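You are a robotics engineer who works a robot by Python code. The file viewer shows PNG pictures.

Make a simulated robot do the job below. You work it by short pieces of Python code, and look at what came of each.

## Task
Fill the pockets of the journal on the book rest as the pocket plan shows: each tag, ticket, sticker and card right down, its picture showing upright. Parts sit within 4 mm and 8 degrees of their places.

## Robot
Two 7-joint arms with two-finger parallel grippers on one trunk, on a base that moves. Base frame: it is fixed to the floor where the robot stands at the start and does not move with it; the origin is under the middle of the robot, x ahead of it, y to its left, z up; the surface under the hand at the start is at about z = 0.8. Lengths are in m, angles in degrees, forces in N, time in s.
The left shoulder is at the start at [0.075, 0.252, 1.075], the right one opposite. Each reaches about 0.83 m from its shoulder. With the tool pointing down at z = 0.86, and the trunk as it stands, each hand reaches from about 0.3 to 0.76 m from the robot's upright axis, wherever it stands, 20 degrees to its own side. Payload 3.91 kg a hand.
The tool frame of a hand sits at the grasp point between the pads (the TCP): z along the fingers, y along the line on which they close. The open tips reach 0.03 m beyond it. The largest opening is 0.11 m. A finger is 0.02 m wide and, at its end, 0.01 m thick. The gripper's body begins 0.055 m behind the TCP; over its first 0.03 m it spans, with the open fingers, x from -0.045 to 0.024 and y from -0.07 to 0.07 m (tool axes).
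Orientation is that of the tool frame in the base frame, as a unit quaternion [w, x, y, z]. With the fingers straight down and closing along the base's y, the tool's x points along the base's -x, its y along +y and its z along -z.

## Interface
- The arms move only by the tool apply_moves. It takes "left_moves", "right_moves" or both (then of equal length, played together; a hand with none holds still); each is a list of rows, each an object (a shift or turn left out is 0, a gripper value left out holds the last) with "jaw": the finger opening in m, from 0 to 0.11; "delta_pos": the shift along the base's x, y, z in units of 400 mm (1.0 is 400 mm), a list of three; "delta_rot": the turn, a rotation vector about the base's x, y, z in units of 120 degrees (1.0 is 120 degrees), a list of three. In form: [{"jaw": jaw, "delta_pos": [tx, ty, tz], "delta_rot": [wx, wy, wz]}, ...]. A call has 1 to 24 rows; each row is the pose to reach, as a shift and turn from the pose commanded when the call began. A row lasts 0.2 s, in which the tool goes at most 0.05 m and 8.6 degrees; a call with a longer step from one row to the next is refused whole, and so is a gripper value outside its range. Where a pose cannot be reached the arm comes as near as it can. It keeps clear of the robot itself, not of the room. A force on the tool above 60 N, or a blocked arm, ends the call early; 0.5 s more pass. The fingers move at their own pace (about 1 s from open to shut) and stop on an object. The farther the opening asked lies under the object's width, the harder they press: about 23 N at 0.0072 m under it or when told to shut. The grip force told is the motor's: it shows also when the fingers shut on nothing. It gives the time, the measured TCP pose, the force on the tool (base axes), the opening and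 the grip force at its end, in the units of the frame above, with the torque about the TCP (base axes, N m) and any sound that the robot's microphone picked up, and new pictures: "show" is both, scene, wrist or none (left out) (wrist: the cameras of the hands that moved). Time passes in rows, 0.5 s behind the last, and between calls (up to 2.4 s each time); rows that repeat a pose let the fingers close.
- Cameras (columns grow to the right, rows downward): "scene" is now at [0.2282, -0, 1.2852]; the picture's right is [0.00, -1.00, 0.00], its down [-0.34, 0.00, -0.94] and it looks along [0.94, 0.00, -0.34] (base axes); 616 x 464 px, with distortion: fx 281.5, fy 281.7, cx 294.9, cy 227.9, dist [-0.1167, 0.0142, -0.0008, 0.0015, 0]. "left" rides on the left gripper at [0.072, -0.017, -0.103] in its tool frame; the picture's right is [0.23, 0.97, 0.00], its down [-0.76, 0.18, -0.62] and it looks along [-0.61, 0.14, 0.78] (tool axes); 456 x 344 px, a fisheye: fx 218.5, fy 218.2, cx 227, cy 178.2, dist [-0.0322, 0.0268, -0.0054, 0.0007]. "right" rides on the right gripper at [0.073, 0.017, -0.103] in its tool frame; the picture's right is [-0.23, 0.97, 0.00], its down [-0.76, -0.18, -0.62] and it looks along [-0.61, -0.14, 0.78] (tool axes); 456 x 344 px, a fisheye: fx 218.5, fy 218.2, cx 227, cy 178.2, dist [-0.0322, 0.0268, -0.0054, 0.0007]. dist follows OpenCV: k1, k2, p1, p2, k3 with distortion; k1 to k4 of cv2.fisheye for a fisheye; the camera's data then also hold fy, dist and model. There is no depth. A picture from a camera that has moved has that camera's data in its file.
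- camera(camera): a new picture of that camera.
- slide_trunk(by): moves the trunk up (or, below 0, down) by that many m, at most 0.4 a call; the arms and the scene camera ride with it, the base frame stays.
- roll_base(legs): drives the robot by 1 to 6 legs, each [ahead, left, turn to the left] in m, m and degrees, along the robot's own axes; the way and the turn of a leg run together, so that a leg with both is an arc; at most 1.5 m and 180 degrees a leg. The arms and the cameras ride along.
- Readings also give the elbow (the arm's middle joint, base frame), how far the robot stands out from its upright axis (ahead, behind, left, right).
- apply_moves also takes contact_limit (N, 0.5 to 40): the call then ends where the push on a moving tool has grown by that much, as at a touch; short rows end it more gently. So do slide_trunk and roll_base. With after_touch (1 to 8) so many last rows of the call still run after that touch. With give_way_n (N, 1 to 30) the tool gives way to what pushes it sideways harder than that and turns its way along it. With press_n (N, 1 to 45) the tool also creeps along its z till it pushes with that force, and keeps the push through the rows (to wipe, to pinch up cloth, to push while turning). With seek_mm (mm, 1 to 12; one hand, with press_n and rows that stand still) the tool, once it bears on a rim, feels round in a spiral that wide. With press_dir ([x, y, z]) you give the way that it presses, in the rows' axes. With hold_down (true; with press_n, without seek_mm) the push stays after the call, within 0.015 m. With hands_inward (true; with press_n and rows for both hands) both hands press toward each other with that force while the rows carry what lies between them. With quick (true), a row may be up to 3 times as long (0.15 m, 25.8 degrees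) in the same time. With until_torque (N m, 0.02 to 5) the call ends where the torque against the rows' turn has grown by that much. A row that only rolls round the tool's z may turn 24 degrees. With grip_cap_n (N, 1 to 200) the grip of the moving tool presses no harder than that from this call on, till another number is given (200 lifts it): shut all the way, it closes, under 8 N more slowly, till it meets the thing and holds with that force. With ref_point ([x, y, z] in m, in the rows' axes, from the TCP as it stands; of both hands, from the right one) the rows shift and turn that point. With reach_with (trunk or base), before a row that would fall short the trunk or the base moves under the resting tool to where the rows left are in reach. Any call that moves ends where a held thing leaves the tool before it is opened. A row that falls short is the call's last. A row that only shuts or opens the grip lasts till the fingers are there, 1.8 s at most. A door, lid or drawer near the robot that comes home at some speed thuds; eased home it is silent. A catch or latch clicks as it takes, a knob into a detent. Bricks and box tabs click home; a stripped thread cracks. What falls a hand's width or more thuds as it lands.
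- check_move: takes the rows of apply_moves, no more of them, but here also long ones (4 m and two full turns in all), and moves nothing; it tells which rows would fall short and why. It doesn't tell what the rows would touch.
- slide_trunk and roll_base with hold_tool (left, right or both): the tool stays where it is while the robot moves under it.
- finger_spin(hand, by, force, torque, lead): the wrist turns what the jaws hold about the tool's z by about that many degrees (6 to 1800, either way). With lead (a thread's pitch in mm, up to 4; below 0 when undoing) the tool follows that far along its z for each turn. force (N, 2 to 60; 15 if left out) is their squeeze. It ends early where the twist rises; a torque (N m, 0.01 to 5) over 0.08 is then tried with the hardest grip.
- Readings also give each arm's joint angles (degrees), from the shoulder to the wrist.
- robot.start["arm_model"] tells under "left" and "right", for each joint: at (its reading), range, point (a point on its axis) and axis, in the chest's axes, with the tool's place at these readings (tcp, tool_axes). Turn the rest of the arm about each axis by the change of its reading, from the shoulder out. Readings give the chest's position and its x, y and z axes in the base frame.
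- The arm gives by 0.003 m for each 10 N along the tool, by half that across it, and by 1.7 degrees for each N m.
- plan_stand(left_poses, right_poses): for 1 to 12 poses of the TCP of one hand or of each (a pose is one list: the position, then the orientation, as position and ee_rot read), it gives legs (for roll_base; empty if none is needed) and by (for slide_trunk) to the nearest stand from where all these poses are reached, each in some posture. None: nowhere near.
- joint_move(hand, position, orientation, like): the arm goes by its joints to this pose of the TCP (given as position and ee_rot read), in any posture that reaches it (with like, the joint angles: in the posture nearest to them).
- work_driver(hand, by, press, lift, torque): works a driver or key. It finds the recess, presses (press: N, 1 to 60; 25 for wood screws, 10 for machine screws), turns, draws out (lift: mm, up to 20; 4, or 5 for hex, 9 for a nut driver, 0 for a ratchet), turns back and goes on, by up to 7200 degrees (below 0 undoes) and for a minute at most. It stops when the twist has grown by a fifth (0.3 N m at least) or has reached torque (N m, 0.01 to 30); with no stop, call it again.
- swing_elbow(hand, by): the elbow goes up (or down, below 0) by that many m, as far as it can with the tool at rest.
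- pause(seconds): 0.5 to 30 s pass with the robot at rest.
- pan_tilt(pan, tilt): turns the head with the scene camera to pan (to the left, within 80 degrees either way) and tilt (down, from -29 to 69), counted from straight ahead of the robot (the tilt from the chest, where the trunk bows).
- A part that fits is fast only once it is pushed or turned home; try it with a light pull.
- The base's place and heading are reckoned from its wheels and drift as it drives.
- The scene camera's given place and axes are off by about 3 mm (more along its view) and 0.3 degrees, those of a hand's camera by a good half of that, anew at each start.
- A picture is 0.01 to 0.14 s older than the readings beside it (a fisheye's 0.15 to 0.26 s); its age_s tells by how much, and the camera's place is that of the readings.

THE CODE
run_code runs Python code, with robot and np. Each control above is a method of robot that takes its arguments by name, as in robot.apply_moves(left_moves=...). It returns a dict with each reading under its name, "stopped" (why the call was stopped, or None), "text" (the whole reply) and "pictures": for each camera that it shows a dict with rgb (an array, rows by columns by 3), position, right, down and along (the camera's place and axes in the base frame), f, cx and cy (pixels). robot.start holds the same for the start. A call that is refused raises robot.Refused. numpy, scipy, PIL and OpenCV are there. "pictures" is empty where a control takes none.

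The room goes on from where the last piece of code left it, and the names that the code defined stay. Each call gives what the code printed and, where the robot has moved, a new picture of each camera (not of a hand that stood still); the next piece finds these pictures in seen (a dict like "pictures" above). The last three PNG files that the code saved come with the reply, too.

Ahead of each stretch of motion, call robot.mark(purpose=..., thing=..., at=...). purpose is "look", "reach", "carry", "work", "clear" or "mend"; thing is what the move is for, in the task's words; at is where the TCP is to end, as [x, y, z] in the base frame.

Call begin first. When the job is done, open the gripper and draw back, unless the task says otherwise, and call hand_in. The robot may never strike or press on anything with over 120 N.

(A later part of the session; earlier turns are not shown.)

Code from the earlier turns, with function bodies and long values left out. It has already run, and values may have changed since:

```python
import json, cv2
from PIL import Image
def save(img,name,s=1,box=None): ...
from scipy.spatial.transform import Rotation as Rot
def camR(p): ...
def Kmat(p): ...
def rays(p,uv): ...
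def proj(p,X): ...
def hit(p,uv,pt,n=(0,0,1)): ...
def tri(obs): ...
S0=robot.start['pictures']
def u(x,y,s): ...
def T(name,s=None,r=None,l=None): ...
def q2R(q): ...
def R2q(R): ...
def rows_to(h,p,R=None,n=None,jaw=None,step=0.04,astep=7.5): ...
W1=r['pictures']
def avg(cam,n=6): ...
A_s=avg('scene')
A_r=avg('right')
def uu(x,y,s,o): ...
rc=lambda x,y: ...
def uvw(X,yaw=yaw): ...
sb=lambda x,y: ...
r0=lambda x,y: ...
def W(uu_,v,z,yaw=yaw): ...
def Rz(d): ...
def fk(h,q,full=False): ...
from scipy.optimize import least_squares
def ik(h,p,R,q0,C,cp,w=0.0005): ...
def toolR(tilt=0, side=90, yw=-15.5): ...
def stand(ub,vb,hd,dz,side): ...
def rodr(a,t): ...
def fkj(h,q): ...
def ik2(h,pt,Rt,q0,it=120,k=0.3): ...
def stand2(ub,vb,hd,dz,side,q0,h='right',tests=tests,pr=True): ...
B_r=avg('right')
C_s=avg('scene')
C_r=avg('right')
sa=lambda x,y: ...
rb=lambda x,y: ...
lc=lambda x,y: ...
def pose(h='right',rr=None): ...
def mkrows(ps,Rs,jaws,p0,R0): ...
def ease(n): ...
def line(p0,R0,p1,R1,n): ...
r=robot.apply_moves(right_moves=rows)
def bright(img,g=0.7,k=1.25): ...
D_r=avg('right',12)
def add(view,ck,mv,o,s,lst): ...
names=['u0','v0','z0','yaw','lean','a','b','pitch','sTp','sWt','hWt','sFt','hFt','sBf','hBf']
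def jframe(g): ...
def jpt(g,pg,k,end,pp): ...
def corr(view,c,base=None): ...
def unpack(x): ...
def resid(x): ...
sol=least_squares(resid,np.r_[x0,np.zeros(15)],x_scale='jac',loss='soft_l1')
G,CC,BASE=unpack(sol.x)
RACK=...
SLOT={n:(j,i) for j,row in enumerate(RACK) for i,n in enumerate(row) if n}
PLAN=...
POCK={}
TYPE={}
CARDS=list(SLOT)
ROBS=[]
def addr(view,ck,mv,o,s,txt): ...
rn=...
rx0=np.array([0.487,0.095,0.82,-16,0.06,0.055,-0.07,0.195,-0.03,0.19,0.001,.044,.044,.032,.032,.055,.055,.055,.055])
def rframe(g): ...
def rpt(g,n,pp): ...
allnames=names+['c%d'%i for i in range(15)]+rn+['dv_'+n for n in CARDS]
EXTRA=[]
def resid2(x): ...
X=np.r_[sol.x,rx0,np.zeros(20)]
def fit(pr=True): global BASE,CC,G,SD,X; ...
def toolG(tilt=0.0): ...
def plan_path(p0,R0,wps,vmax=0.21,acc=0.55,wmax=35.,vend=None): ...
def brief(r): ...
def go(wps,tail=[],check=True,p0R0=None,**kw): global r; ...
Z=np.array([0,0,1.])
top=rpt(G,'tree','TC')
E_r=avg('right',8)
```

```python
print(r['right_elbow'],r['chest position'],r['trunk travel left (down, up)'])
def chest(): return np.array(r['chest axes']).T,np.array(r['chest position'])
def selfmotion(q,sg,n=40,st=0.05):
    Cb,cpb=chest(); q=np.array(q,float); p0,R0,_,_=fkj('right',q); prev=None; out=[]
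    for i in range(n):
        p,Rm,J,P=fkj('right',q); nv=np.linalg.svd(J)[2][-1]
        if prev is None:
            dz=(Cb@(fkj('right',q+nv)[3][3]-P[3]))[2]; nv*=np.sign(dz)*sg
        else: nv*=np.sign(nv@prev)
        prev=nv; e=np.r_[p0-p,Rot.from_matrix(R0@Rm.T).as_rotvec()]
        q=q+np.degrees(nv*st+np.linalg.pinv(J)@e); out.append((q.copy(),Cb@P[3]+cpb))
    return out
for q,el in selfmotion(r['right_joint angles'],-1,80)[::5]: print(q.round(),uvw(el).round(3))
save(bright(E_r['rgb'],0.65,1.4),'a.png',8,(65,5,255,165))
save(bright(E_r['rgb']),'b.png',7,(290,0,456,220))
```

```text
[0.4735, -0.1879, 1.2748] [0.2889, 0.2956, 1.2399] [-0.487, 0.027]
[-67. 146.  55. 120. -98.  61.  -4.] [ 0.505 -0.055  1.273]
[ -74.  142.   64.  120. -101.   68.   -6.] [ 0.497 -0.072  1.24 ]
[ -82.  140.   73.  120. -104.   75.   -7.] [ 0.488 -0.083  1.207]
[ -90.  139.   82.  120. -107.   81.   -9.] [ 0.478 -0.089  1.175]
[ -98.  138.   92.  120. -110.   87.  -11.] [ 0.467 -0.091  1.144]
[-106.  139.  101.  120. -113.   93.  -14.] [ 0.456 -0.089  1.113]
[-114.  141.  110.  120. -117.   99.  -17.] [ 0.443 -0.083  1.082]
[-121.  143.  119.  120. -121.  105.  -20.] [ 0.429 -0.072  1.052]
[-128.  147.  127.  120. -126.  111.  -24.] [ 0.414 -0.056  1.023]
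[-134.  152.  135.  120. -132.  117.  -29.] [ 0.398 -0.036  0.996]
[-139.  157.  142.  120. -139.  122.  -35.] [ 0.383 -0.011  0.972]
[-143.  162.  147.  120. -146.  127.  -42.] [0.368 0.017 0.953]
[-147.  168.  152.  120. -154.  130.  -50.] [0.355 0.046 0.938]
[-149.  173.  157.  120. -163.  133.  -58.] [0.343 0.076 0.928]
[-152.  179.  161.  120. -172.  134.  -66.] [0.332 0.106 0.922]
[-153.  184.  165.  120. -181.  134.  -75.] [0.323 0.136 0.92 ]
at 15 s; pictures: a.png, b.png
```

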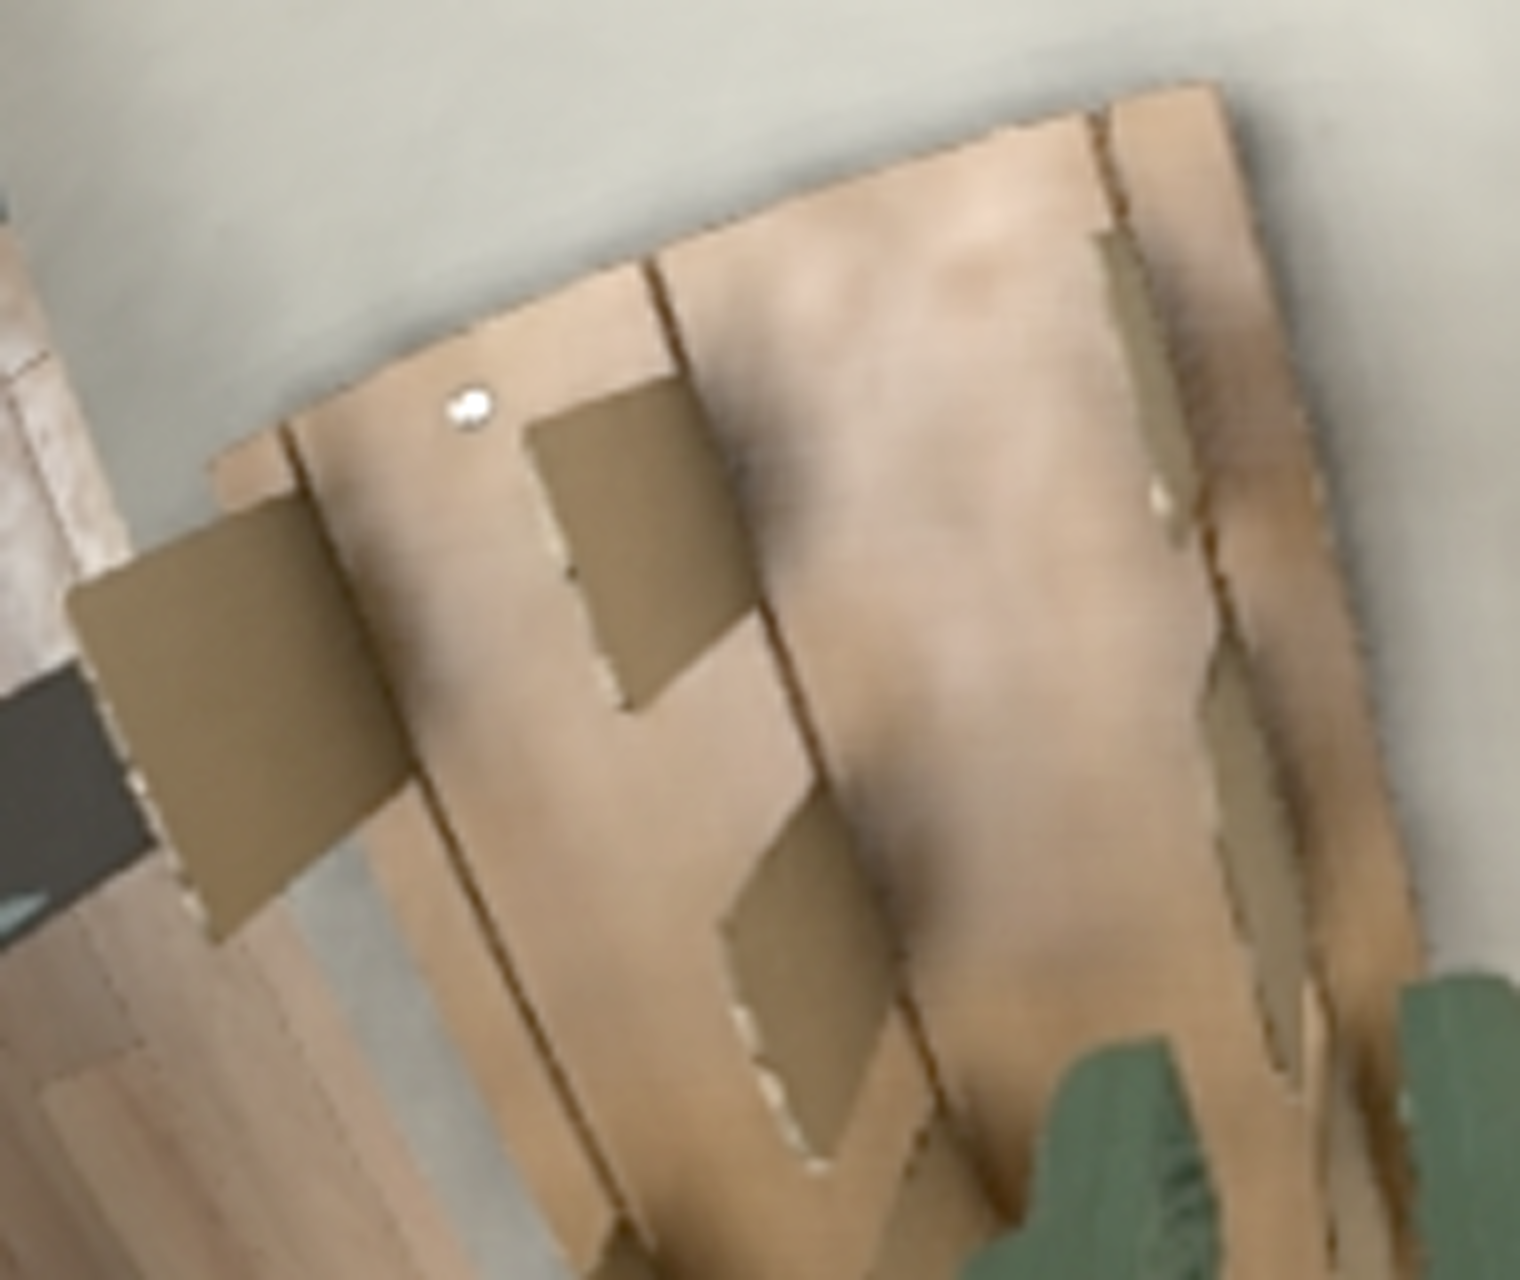

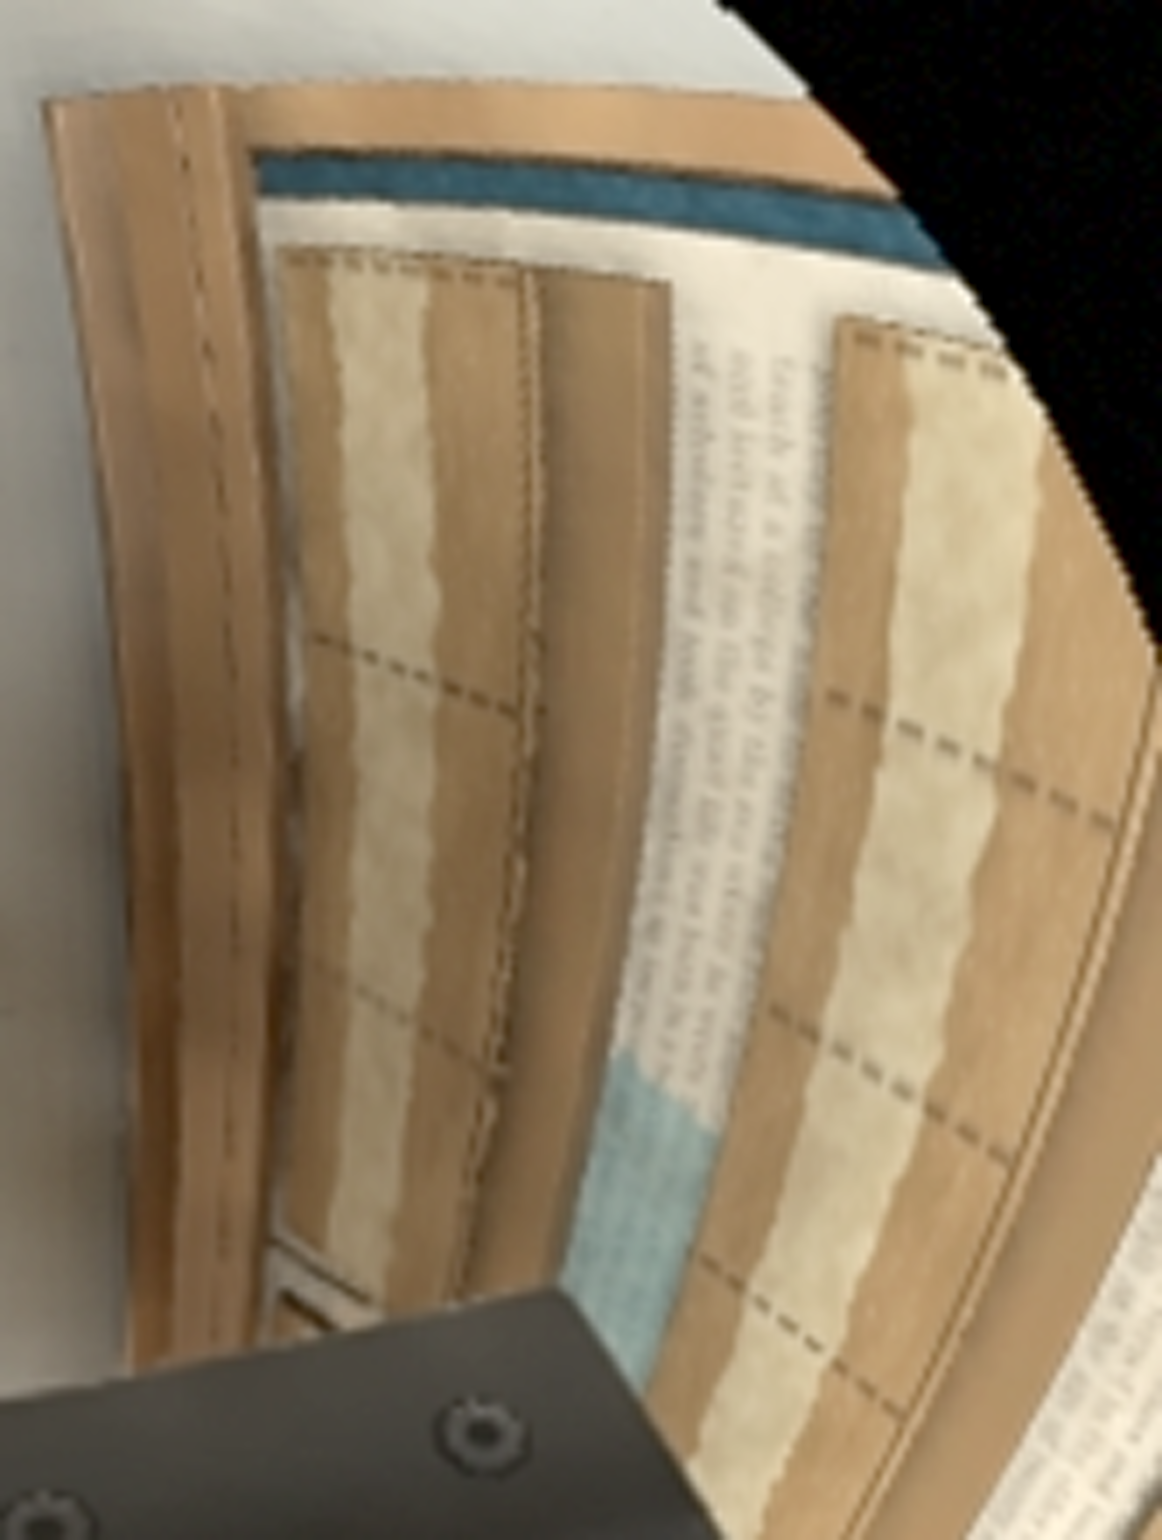

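```python
addr(E_r,'r',1,(65,5),8,'''cat BL 305 487 BR 417 772 TL 66 595 TR 215 948;umbrella BL 682 372 BR 762 602 TL 520 430 TR 630 715;mushroom BL 822 775 BR 900 990;tree BL 1225 615 BR 1315 975;rack SL 470 408 FL 208 463''')
add(E_r,'r',1,(290,0),7,[(1,0,1,'Tp',672,283),(1,0,1,'Wt',645,280),(1,0,1,'Ft',522,262),(1,0,1,'Bf',277,247),(1,1,1,'Bf',838,316),(1,0,2/3,'Ft',522,716),(1,0,1/3,'Ft',492,1072),(1,1,.75,'Ft',1120,830),(1,1,.5,'Ft',1017,1170),(1,1,.25,'Ft',908,1418),(-1,0,0,'Bp',283,1290)])
fit()
Cb,cpb=chest()
def ikw(p,R,q0,**k):
    Cb,cpb=chest(); q,e,m,P=ik2('right',Cb.T@(np.array(p)-cpb),Cb.T@R.as_matrix(),q0,**k); return q,e,m,uvw(Cb@P[3]+cpb)
qa0=np.array(r['right_joint angles'])
for pa,pb in [((0.47,-0.05,1.12),(0.47,-0.05,1.12)),((0.47,-0.05,1.12),(0.50,0.12,1.12)),((0.50,0.05,1.15),(0.50,0.12,1.15)),((0.53,0.15,1.18),(0.53,0.15,1.18))]:
    qa,e,m,ea=ikw(W(*pa),toolG(),qa0); qb,e2,m2,eb=ikw(W(*pb),toolG(),[90,50,-90,120,-90,80,0])
    print(pa,pb,qa.round(),ea.round(2),qb.round(),eb.round(2),round(e,4),round(e2,4))
    T_=np.array([uvw(Cb@fkj('right',qa+(qb-qa)*s)[0]+cpb) for s in np.linspace(0,1,21)]); print('   ',T_.min(0),T_.max(0))
```

```text
u0 0.6603(0.0005); v0 0.0952(0.0004); z0 0.8312(0.0016); yaw -15.6746(0.0933); lean 27.8775(0.1714); a 0.0083(0.0001); b 0.1699(0.0002); pitch 0.0752(0.0001); sTp 0.0543(0.0004); sWt 0.0537(0.0005); hWt 0.0064(0.0004); sFt 0.0394(0.0005); hFt 0.0081(0.0004); sBf 0.0009(0.0005); hBf 0.0024(0.0004); c0 0.0030(0.0011); c1 -0.0006(0.0014); c2 0.0019(0.0013); c3 -0.0053(0.0019); c4 0.0050(0.0017); c5 -0.0008(0.0012); c6 -0.0045(0.0007); c7 -0.0008(0.0010); c8 -0.0004(0.0012); c9 -0.0018(0.0013); c10 0.0071(0.0016); c11 -0.0025(0.0010); c12 0.0003(0.0005); c13 -0.0016(0.0004); c14 -0.0083(0.0013); ru 0.4935(0.0005);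 rv 0.0958(0.0004); rz 0.8140(0.0015); ryaw -15.8559(0.0923); rp 0.0556(0.0001); cpch 0.0567(0.0002); Fu -0.0687(0.0004); Fv 0.2013(0.0005); Su -0.0284(0.0004); Sv 0.1920(0.0004); Sz -0.0007(0.0009); w_tag 0.0456(0.0004); w_card 0.0448(0.0003); w_ticket 0.0317(0.0003); w_sticker 0.0325(0.0004); h_tag 0.0550(0.0100); h_card 0.0534(0.0003); h_ticket 0.0509(0.0006); h_sticker 0.0550(0.0100); dv_moon 0.0010(0.0008); dv_tree -0.0003(0.0007); dv_key -0.0004(0.0006); dv_bird -0.0000(0.0005); dv_balloon -0.0016(0.0008); dv_star 0.0003(0.0009); dv_leaf 0.0004(0.0008); dv_umbrella 0.0002(0.0008); dv_mushroom -0.0001(0.0006); dv_sun -0.0002(0.0006); dv_heart -0.0010(0.0006); dv_mountain 0.0004(0.0005); dv_apple -0.0005(0.0007); dv_cup 0.0000(0.0009); dv_cat -0.0000(0.0008); dv_fish -0.0001(0.0005); dv_boat -0.0006(0.0007); dv_flower 0.0005(0.0005); dv_house 0.0005(0.0006); dv_butterfly 0.0001(0.0009)
rms 0.5248691576268629
('r', 1, 'cat', 'TR') [ 0.604  -1.0433]
('r', 1, 'fish', 'TR') [ 1.1966 -0.182 ]
('r', 1, 'bird', 'TL') [ 1.6998 -1.0313]
('r', 1, 'bird', 'TR') [1.0028 0.3093]
('s', 1, 'rack', 'FL') [-0.0323 -1.3433]
('s', 0, 'cat', 'BL') [2.3476 0.0548]
('s', 0, 'cat', 'BR') [1.3959 0.4061]
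('r', 0, 'leaf', 'BR') [-1.3333 -0.1889]
('r', 0, 'bird', 'TR') [1.3283 0.5418]
('r', 0, 'mountain', 'TL') [ 1.5646 -0.1454]
('r', 0, 'mountain', 'TL') [1.4061 0.4902]
('r', 1, 'cat', 'TR') [ 1.2148 -0.5586]
('r', 1, 'umbrella', 'TR') [-1.0412  0.4622]
('r', 1, 'tree', 'BR') [-0.341  -3.7845]
(0.47, -0.05, 1.12) (0.47, -0.05, 1.12) [-23.  86.  54. 133. -80. 105. -48.] [ 0.23 -0.22  1.23] [ 79.  94. -50. 133. -78. 100. -49.] [ 0.22 -0.22  1.25] 0.0 0.0
    [ 0.47   -0.05    1.1198] [ 0.4777 -0.0384  1.1228]
(0.47, -0.05, 1.12) (0.5, 0.12, 1.12) [-23.  86.  54. 133. -80. 105. -48.] [ 0.23 -0.22  1.23] [125.  61. -97. 137. -75.  90. -15.] [ 0.39 -0.17  1.3 ] 0.0 0.0
    [ 0.4699 -0.05    1.097 ] [0.5    0.1261 1.12  ]
(0.5, 0.05, 1.15) (0.5, 0.12, 1.15) [ -4. 120.  29. 134. -63.  77. -37.] [ 0.29 -0.17  1.4 ] [129.  60. -96. 135. -70.  93. -16.] [ 0.39 -0.17  1.32] 0.0 0.0
    [0.4797 0.0003 1.1287] [0.5    0.1207 1.1541]
(0.53, 0.15, 1.18) (0.53, 0.15, 1.18) [-27. 133.  59. 126. -59.  79. -23.] [ 0.38 -0.12  1.41] [133.  52. -97. 126. -66.  93. -16.] [ 0.42 -0.14  1.34] 0.0 0.0
    [ 0.5062 -0.0171  1.1612] [0.5342 0.15   1.2085]
at 15 s; pictures: none, as the robot has not moved
```

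```python
def overlay(view,lines,name,s=8,box=None,g=(0.7,1.25),cols=None):
    img=bright(view['rgb'],*g); box=box or (0,0,img.shape[1],img.shape[0])
    im=cv2.resize(img[box[1]:box[3],box[0]:box[2]],None,fx=s,fy=s,interpolation=cv2.INTER_CUBIC).copy()
    for i,L in enumerate(lines):
        L=np.array(L); P=np.concatenate([np.linspace(L[k],L[k+1],12) for k in range(len(L)-1)]) if len(L)>1 else L
        q=(proj(view,P)-box[:2]+.5)*s-.5; col=cols[i] if cols else (255,0,0)
        if len(L)==1: cv2.circle(im,tuple(int(round(c)) for c in q[0]),4,col,1)
        else: cv2.polylines(im,[np.round(q*16).astype(np.int32)],False,col,1,cv2.LINE_AA,4)
    if name: Image.fromarray(im).save(name)
    return im
def fingerlines(p,R,w):
    out=[]
    for sg in(1,-1):
        y=sg*w/2
        out.append(p+R.apply([[.01,y,-.04],[.01,y,.03],[-.01,y,.03],[-.01,y,-.04]]))
        out.append(p+R.apply([[.01,y,.03],[.01,y+sg*.01,.03],[.01,y+sg*.01,0]]))
    return out
pE,RE=pose()
print('cam in tool',RE.inv().apply(E_r['position']-pE), RE.inv().apply(E_r['along']))
overlay(E_r,fingerlines(pE,RE,0.0185),'a.png',10,(165,110,295,225),(0.6,2))
pS,RS=pose('right',robot.start)
overlay(S0['right'],fingerlines(pS,RS,0.1099),'b.png',5,(85,100,395,240),(0.6,1.5))
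```

```text
cam in tool [ 0.0725  0.0176 -0.1017] [-0.6076 -0.1411  0.7816]
at 15 s; pictures: a.png, b.png
```

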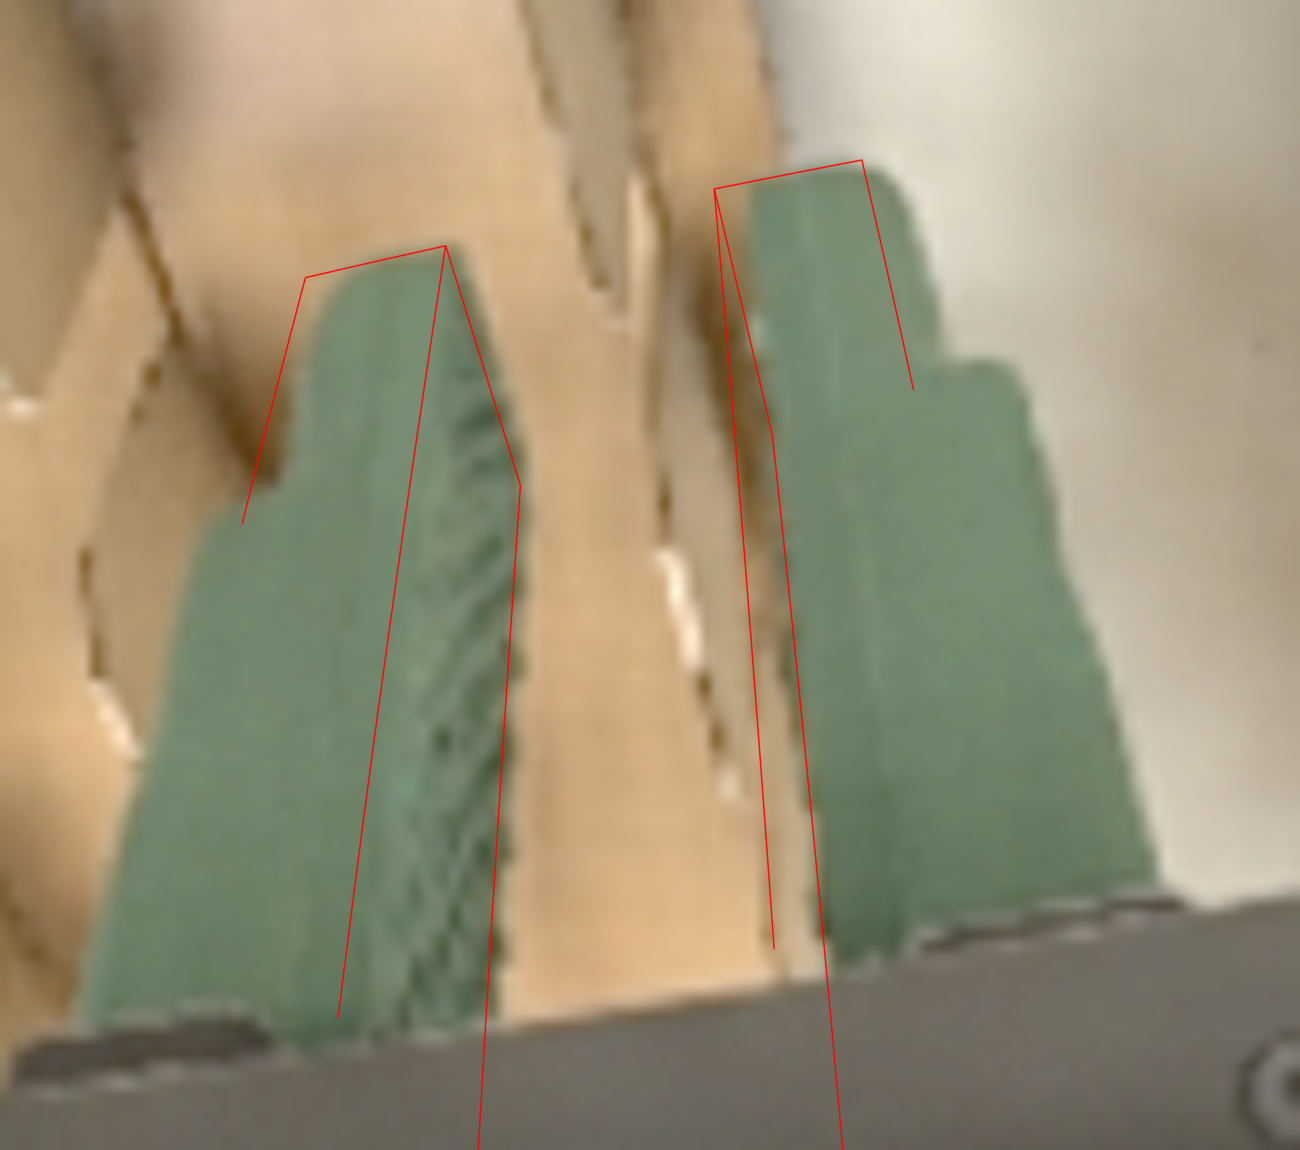

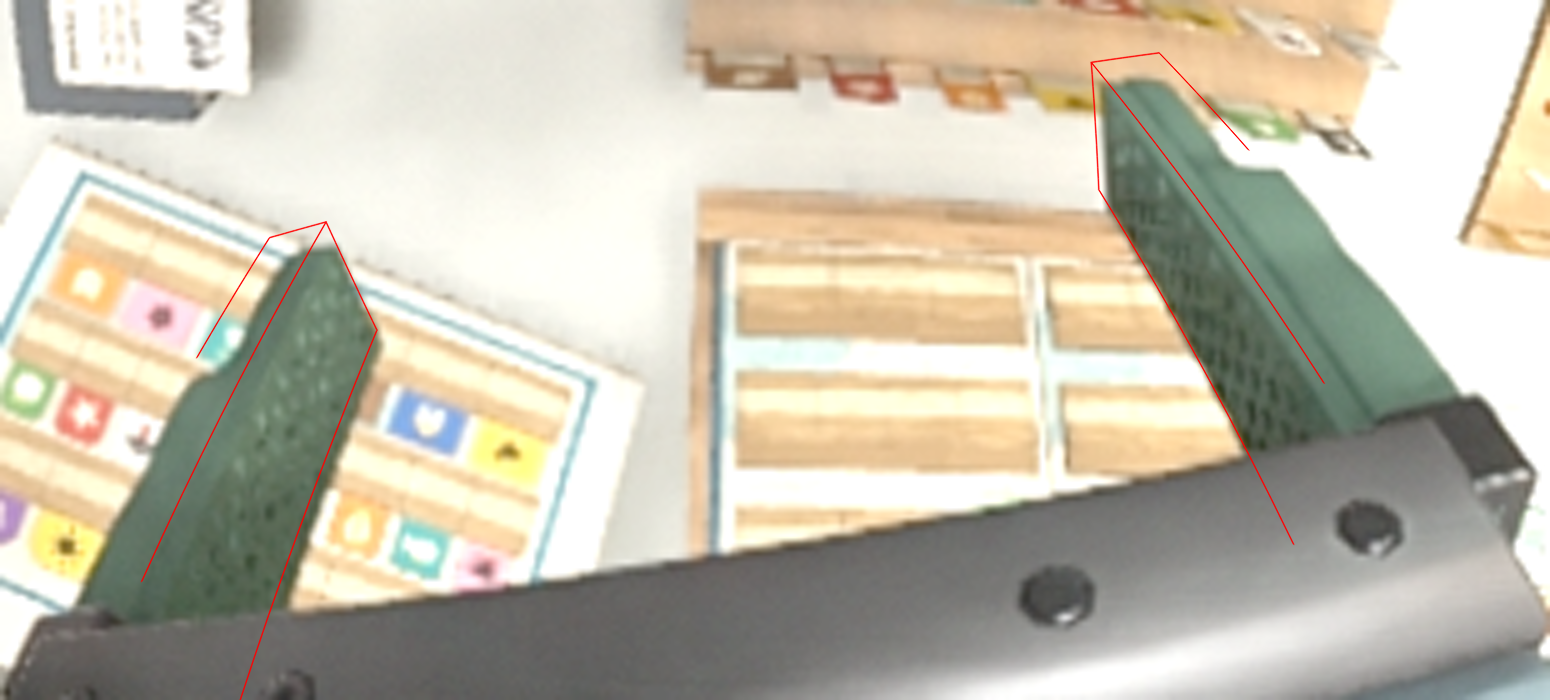

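```python
MP=RS.inv().apply(S0['right']['position']-pS); MR=RS.inv().as_matrix()@camR(S0['right']); print(MP)
def toolpose(view):
    R=Rot.from_matrix(camR(view)@np.linalg.inv(MR)); return view['position']-R.apply(MP),R
print(toolpose(E_r)[0],pE)
NOM=dict(S0['right']); NOM['position']=MP; NOM['right'],NOM['down'],NOM['along']=MR.T; NOM.pop('rgb')
a=overlay(dict(NOM,rgb=E_r['rgb']),[],None,16,(195,118,265,170),(0.6,2))
b=overlay(dict(NOM,rgb=D_r['rgb']),[],None,16,(185,115,275,167),(0.6,2))
Image.fromarray(a).save('a.png'); Image.fromarray(b).save('b.png')
wide=np.mean([v['rgb'].astype(float) for v in(A_r,B_r,C_r)],0).astype(np.uint8)
c=np.hstack([overlay(dict(NOM,rgb=A_r['rgb']),[],None,16,(130,140,175,185),(0.6,1.3)),overlay(dict(NOM,rgb=A_r['rgb']),[],None,16,(295,108,340,153),(0.6,1.3))])
Image.fromarray(c).save('c.png')
qa0=np.array(r['right_joint angles'])
for pa,pb in [((0.53,0.15,1.02),(0.553,0.207,1.0)),((0.50,0.10,1.03),(0.553,0.207,1.0)),((0.553,0.2,1.0),(0.553,0.207,1.0))]:
    qa,e,m,ea=ikw(W(*pa),toolG(),qa0,k=0.02); qb,e2,m2,eb=ikw(W(*pb),toolG(),[90,50,-90,120,-90,80,0])
    print(pa,pb,qa.round(),ea.round(2),qb.round(),eb.round(2),round(e,4),round(e2,4))
    T_=np.array([uvw(Cb@fkj('right',qa+(qb-qa)*s)[0]+cpb) for s in np.linspace(0,1,21)]); E_=np.array([uvw(Cb@fkj('right',qa+(qb-qa)*s)[3][3]+cpb) for s in np.linspace(0,1,21)]); print('   ',T_.min(0),T_.max(0),E_.min(0))
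```

```text
[ 0.0695  0.0166 -0.1033]
[0.5907 0.0506 0.9222] [0.589  0.0481 0.9237]
(0.53, 0.15, 1.02) (0.553, 0.207, 1.0) [-46. 135.  49. 132. -85.  63. -12.] [ 0.44 -0.11  1.35] [ 105.   41. -100.  124.  -94.   82.   -7.] [ 0.48 -0.09  1.24] 0.0 0.0
    [ 0.5154 -0.0479  0.9801] [0.553  0.207  1.0512] [ 0.2402 -0.2232  1.1482]
(0.5, 0.1, 1.03) (0.553, 0.207, 1.0) [-38. 123.  43. 138. -86.  66. -18.] [ 0.38 -0.16  1.34] [ 105.   41. -100.  124.  -94.   82.   -7.] [ 0.48 -0.09  1.24] 0.0 0.0
    [ 0.4991 -0.0132  0.9844] [0.553  0.2071 1.0402] [ 0.2425 -0.2233  1.1419]
(0.553, 0.2, 1.0) (0.553, 0.207, 1.0) [-54. 144.  55. 125. -86.  62.  -8.] [ 0.48 -0.07  1.33] [ 105.   41. -100.  124.  -94.   82.   -7.] [ 0.48 -0.09  1.24] 0.0 0.0
    [ 0.5231 -0.0852  0.9727] [0.5839 0.207  1.0592] [ 0.2391 -0.2233  1.1514]
at 15 s; pictures: a.png, b.png, c.png
```

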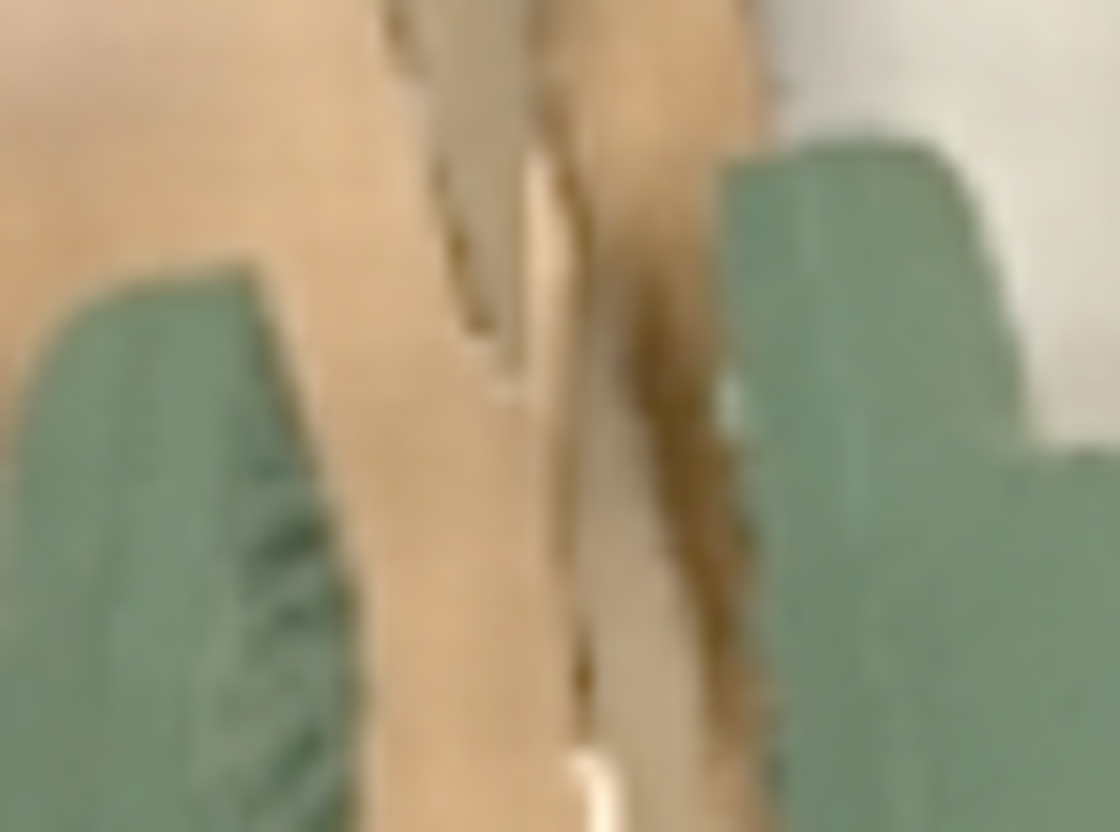

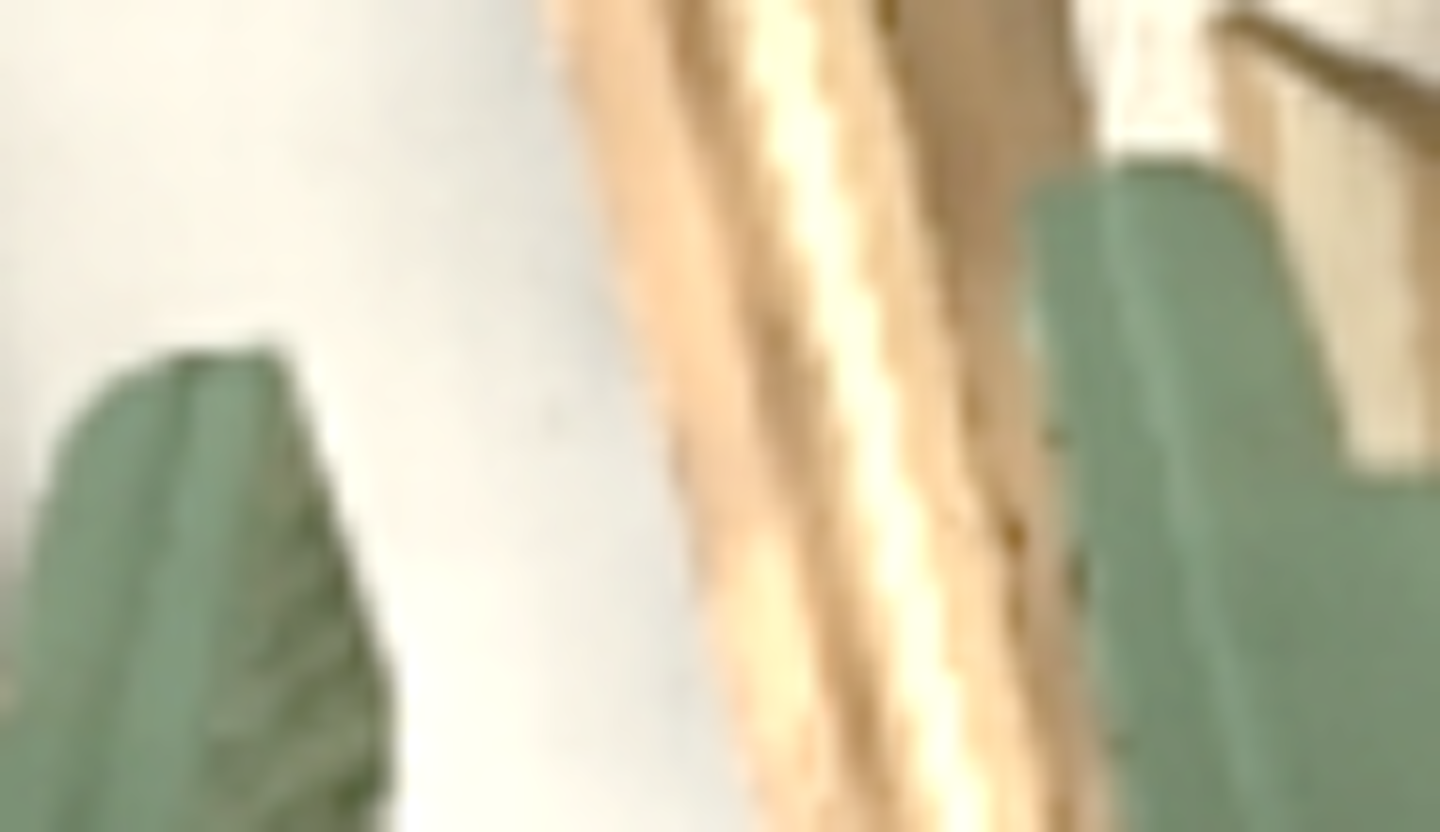

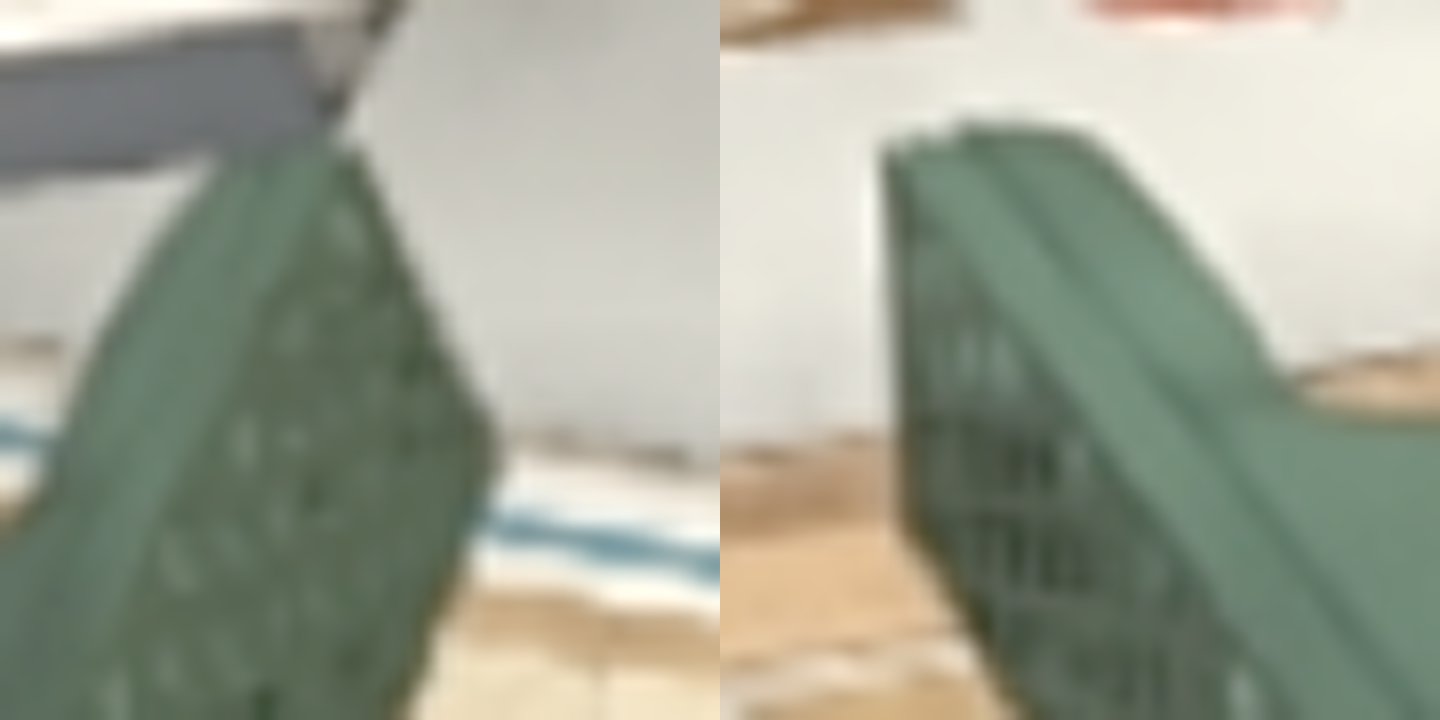

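```python
for nm,v,p,q in [('S0',S0['right'],[0.3786,-0.2055,1.2485],[0,.001,1,0]),('W1',W1['right'],[0.401,-0.3016,1.1185],[0,.131,.991,.001]),('A',A_r,[0.4012,-0.3015,1.1185],[0,.131,.991,0]),('B',B_r,[0.403,-0.3009,1.2679],[-.001,.131,.991,0]),
   ('C',C_r,[0.5858,-0.103,1.2687],[0,.267,.964,0]),('D',D_r,[0.6673,-0.0787,1.0004],[-.001,.797,.604,0]),('E',E_r,pE,R2q(RE))]:
    R=q2R(q); print(nm,R.inv().apply(v['position']-np.array(p)),R.inv().apply(v['along']),R.inv().apply(v['right']))
print(S0['right']['position'],robot.start['right_position'])
r=robot.pause(seconds=0.5); brief(r); v=robot.camera(camera='right')['pictures']['right']; p,R=pose(); print(R.inv().apply(v['position']-p),v['position'],E_r['position'])
```

```text
S0 [ 0.0695  0.0166 -0.1033] [-0.607  -0.1403  0.7822] [-0.2255  0.9743 -0.0004]
W1 [ 0.0707  0.017  -0.1045] [-0.606  -0.1423  0.7827] [-0.2264  0.974   0.0018]
A [ 0.0707  0.0168 -0.1046] [-0.6063 -0.1409  0.7827] [-0.2257  0.9741  0.0005]
B [ 0.071   0.0165 -0.1045] [-0.6065 -0.141   0.7824] [-0.2279  0.9738 -0.0013]
C [ 0.072   0.0172 -0.1052] [-0.6078 -0.1422  0.7813] [-0.2296  0.9733 -0.0013]
D [ 0.0718  0.0189 -0.1045] [-0.6088 -0.1411  0.7807] [-0.2283  0.9736 -0.002 ]
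E [ 0.0725  0.0176 -0.1017] [-0.6076 -0.1411  0.7816] [-0.2277  0.9737 -0.0012]
[ 0.3091 -0.1888  1.3518] [0.3786, -0.2055, 1.2485]
t 15.6 stopped None p [0.5892 0.0477 0.9239] F [-0.4, 0.0, -0.2] T [0.02, 0.0, -0.04] w 0.0185 grip 0.0 q [-65.5, 146.8, 53.5, 120.2, -97.5, 59.2, -4.3]
[ 0.0725  0.0177 -0.1017] [0.626  0.1125 1.0257] [0.6257 0.113  1.0255]
at 16 s; pictures: scene
```

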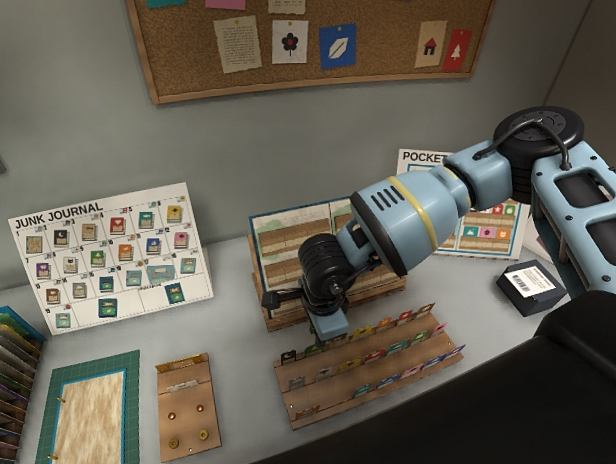

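```python
pa=W(0.49,0.10,1.07); pb=W(0.535,0.207,1.03)
qb,e2,m2,eb=ikw(pb,toolG(),[90,50,-90,120,-90,80,0]); print(qb.round(),eb,e2,m2)
robot.mark(purpose="mend",thing="right arm at its shoulder's joint limits: change posture before the first tag",at=list(pb))
go([dict(p=pa,R=toolG(0),jaw=0.018)])
F_r=avg('right',6)
qa=np.array(r['right_joint angles']); Cb,cpb=chest()
T_=np.array([uvw(Cb@fkj('right',qa+(qb-qa)*s)[0]+cpb) for s in np.linspace(0,1,21)]); print(T_.min(0),T_.max(0))
assert T_[:,0].max()<0.6 and T_[:,2].min()>0.98
r=robot.joint_move(hand='right',position=[float(x) for x in pb],orientation=[float(x) for x in R2q(toolG())],like=[float(x) for x in qb]); brief(r)
print(r['right_elbow'],r['chest position'],r['trunk travel left (down, up)'],(pose()[0]-pb)*1000)
G_r=avg('right',8)
save(bright(G_r['rgb']),'a.png',3.4)
```

```text
[ 110.   42. -100.  128.  -90.   82.   -4.] [ 0.4802 -0.0939  1.2605] 3.1935517112615885e-16 15.57996728820288
t 17.4 stopped None p [ 0.4978 -0.0345  1.0684] F [0.0, 0.1, 0.9] T [0.0, 0.0, 0.02] w 0.0185 grip 0.0 q [-40.7, 118.0, 54.4, 140.5, -81.7, 76.2, -17.5]
   rows 7 err mm [-1.1028  0.0838 -1.6   ] deg [-0.41 -0.02 -0.4 ]
[0.4881 0.007  1.0274] [0.5351 0.2105 1.074 ]
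t 23.5 stopped None p [0.5704 0.0565 1.0306] F [0.4, 0.5, -0.1] T [-0.02, 0.0, 0.02] w 0.0185 grip 0.1 q [107.9, 42.4, -97.4, 128.5, -90.4, 84.6, -4.1]
[0.4378, -0.2175, 1.2519] [0.2901, 0.2967, 1.2392] [-0.487, 0.027] [-0.4606  0.001   0.6   ]
at 24 s; pictures: scene, right, a.png
```

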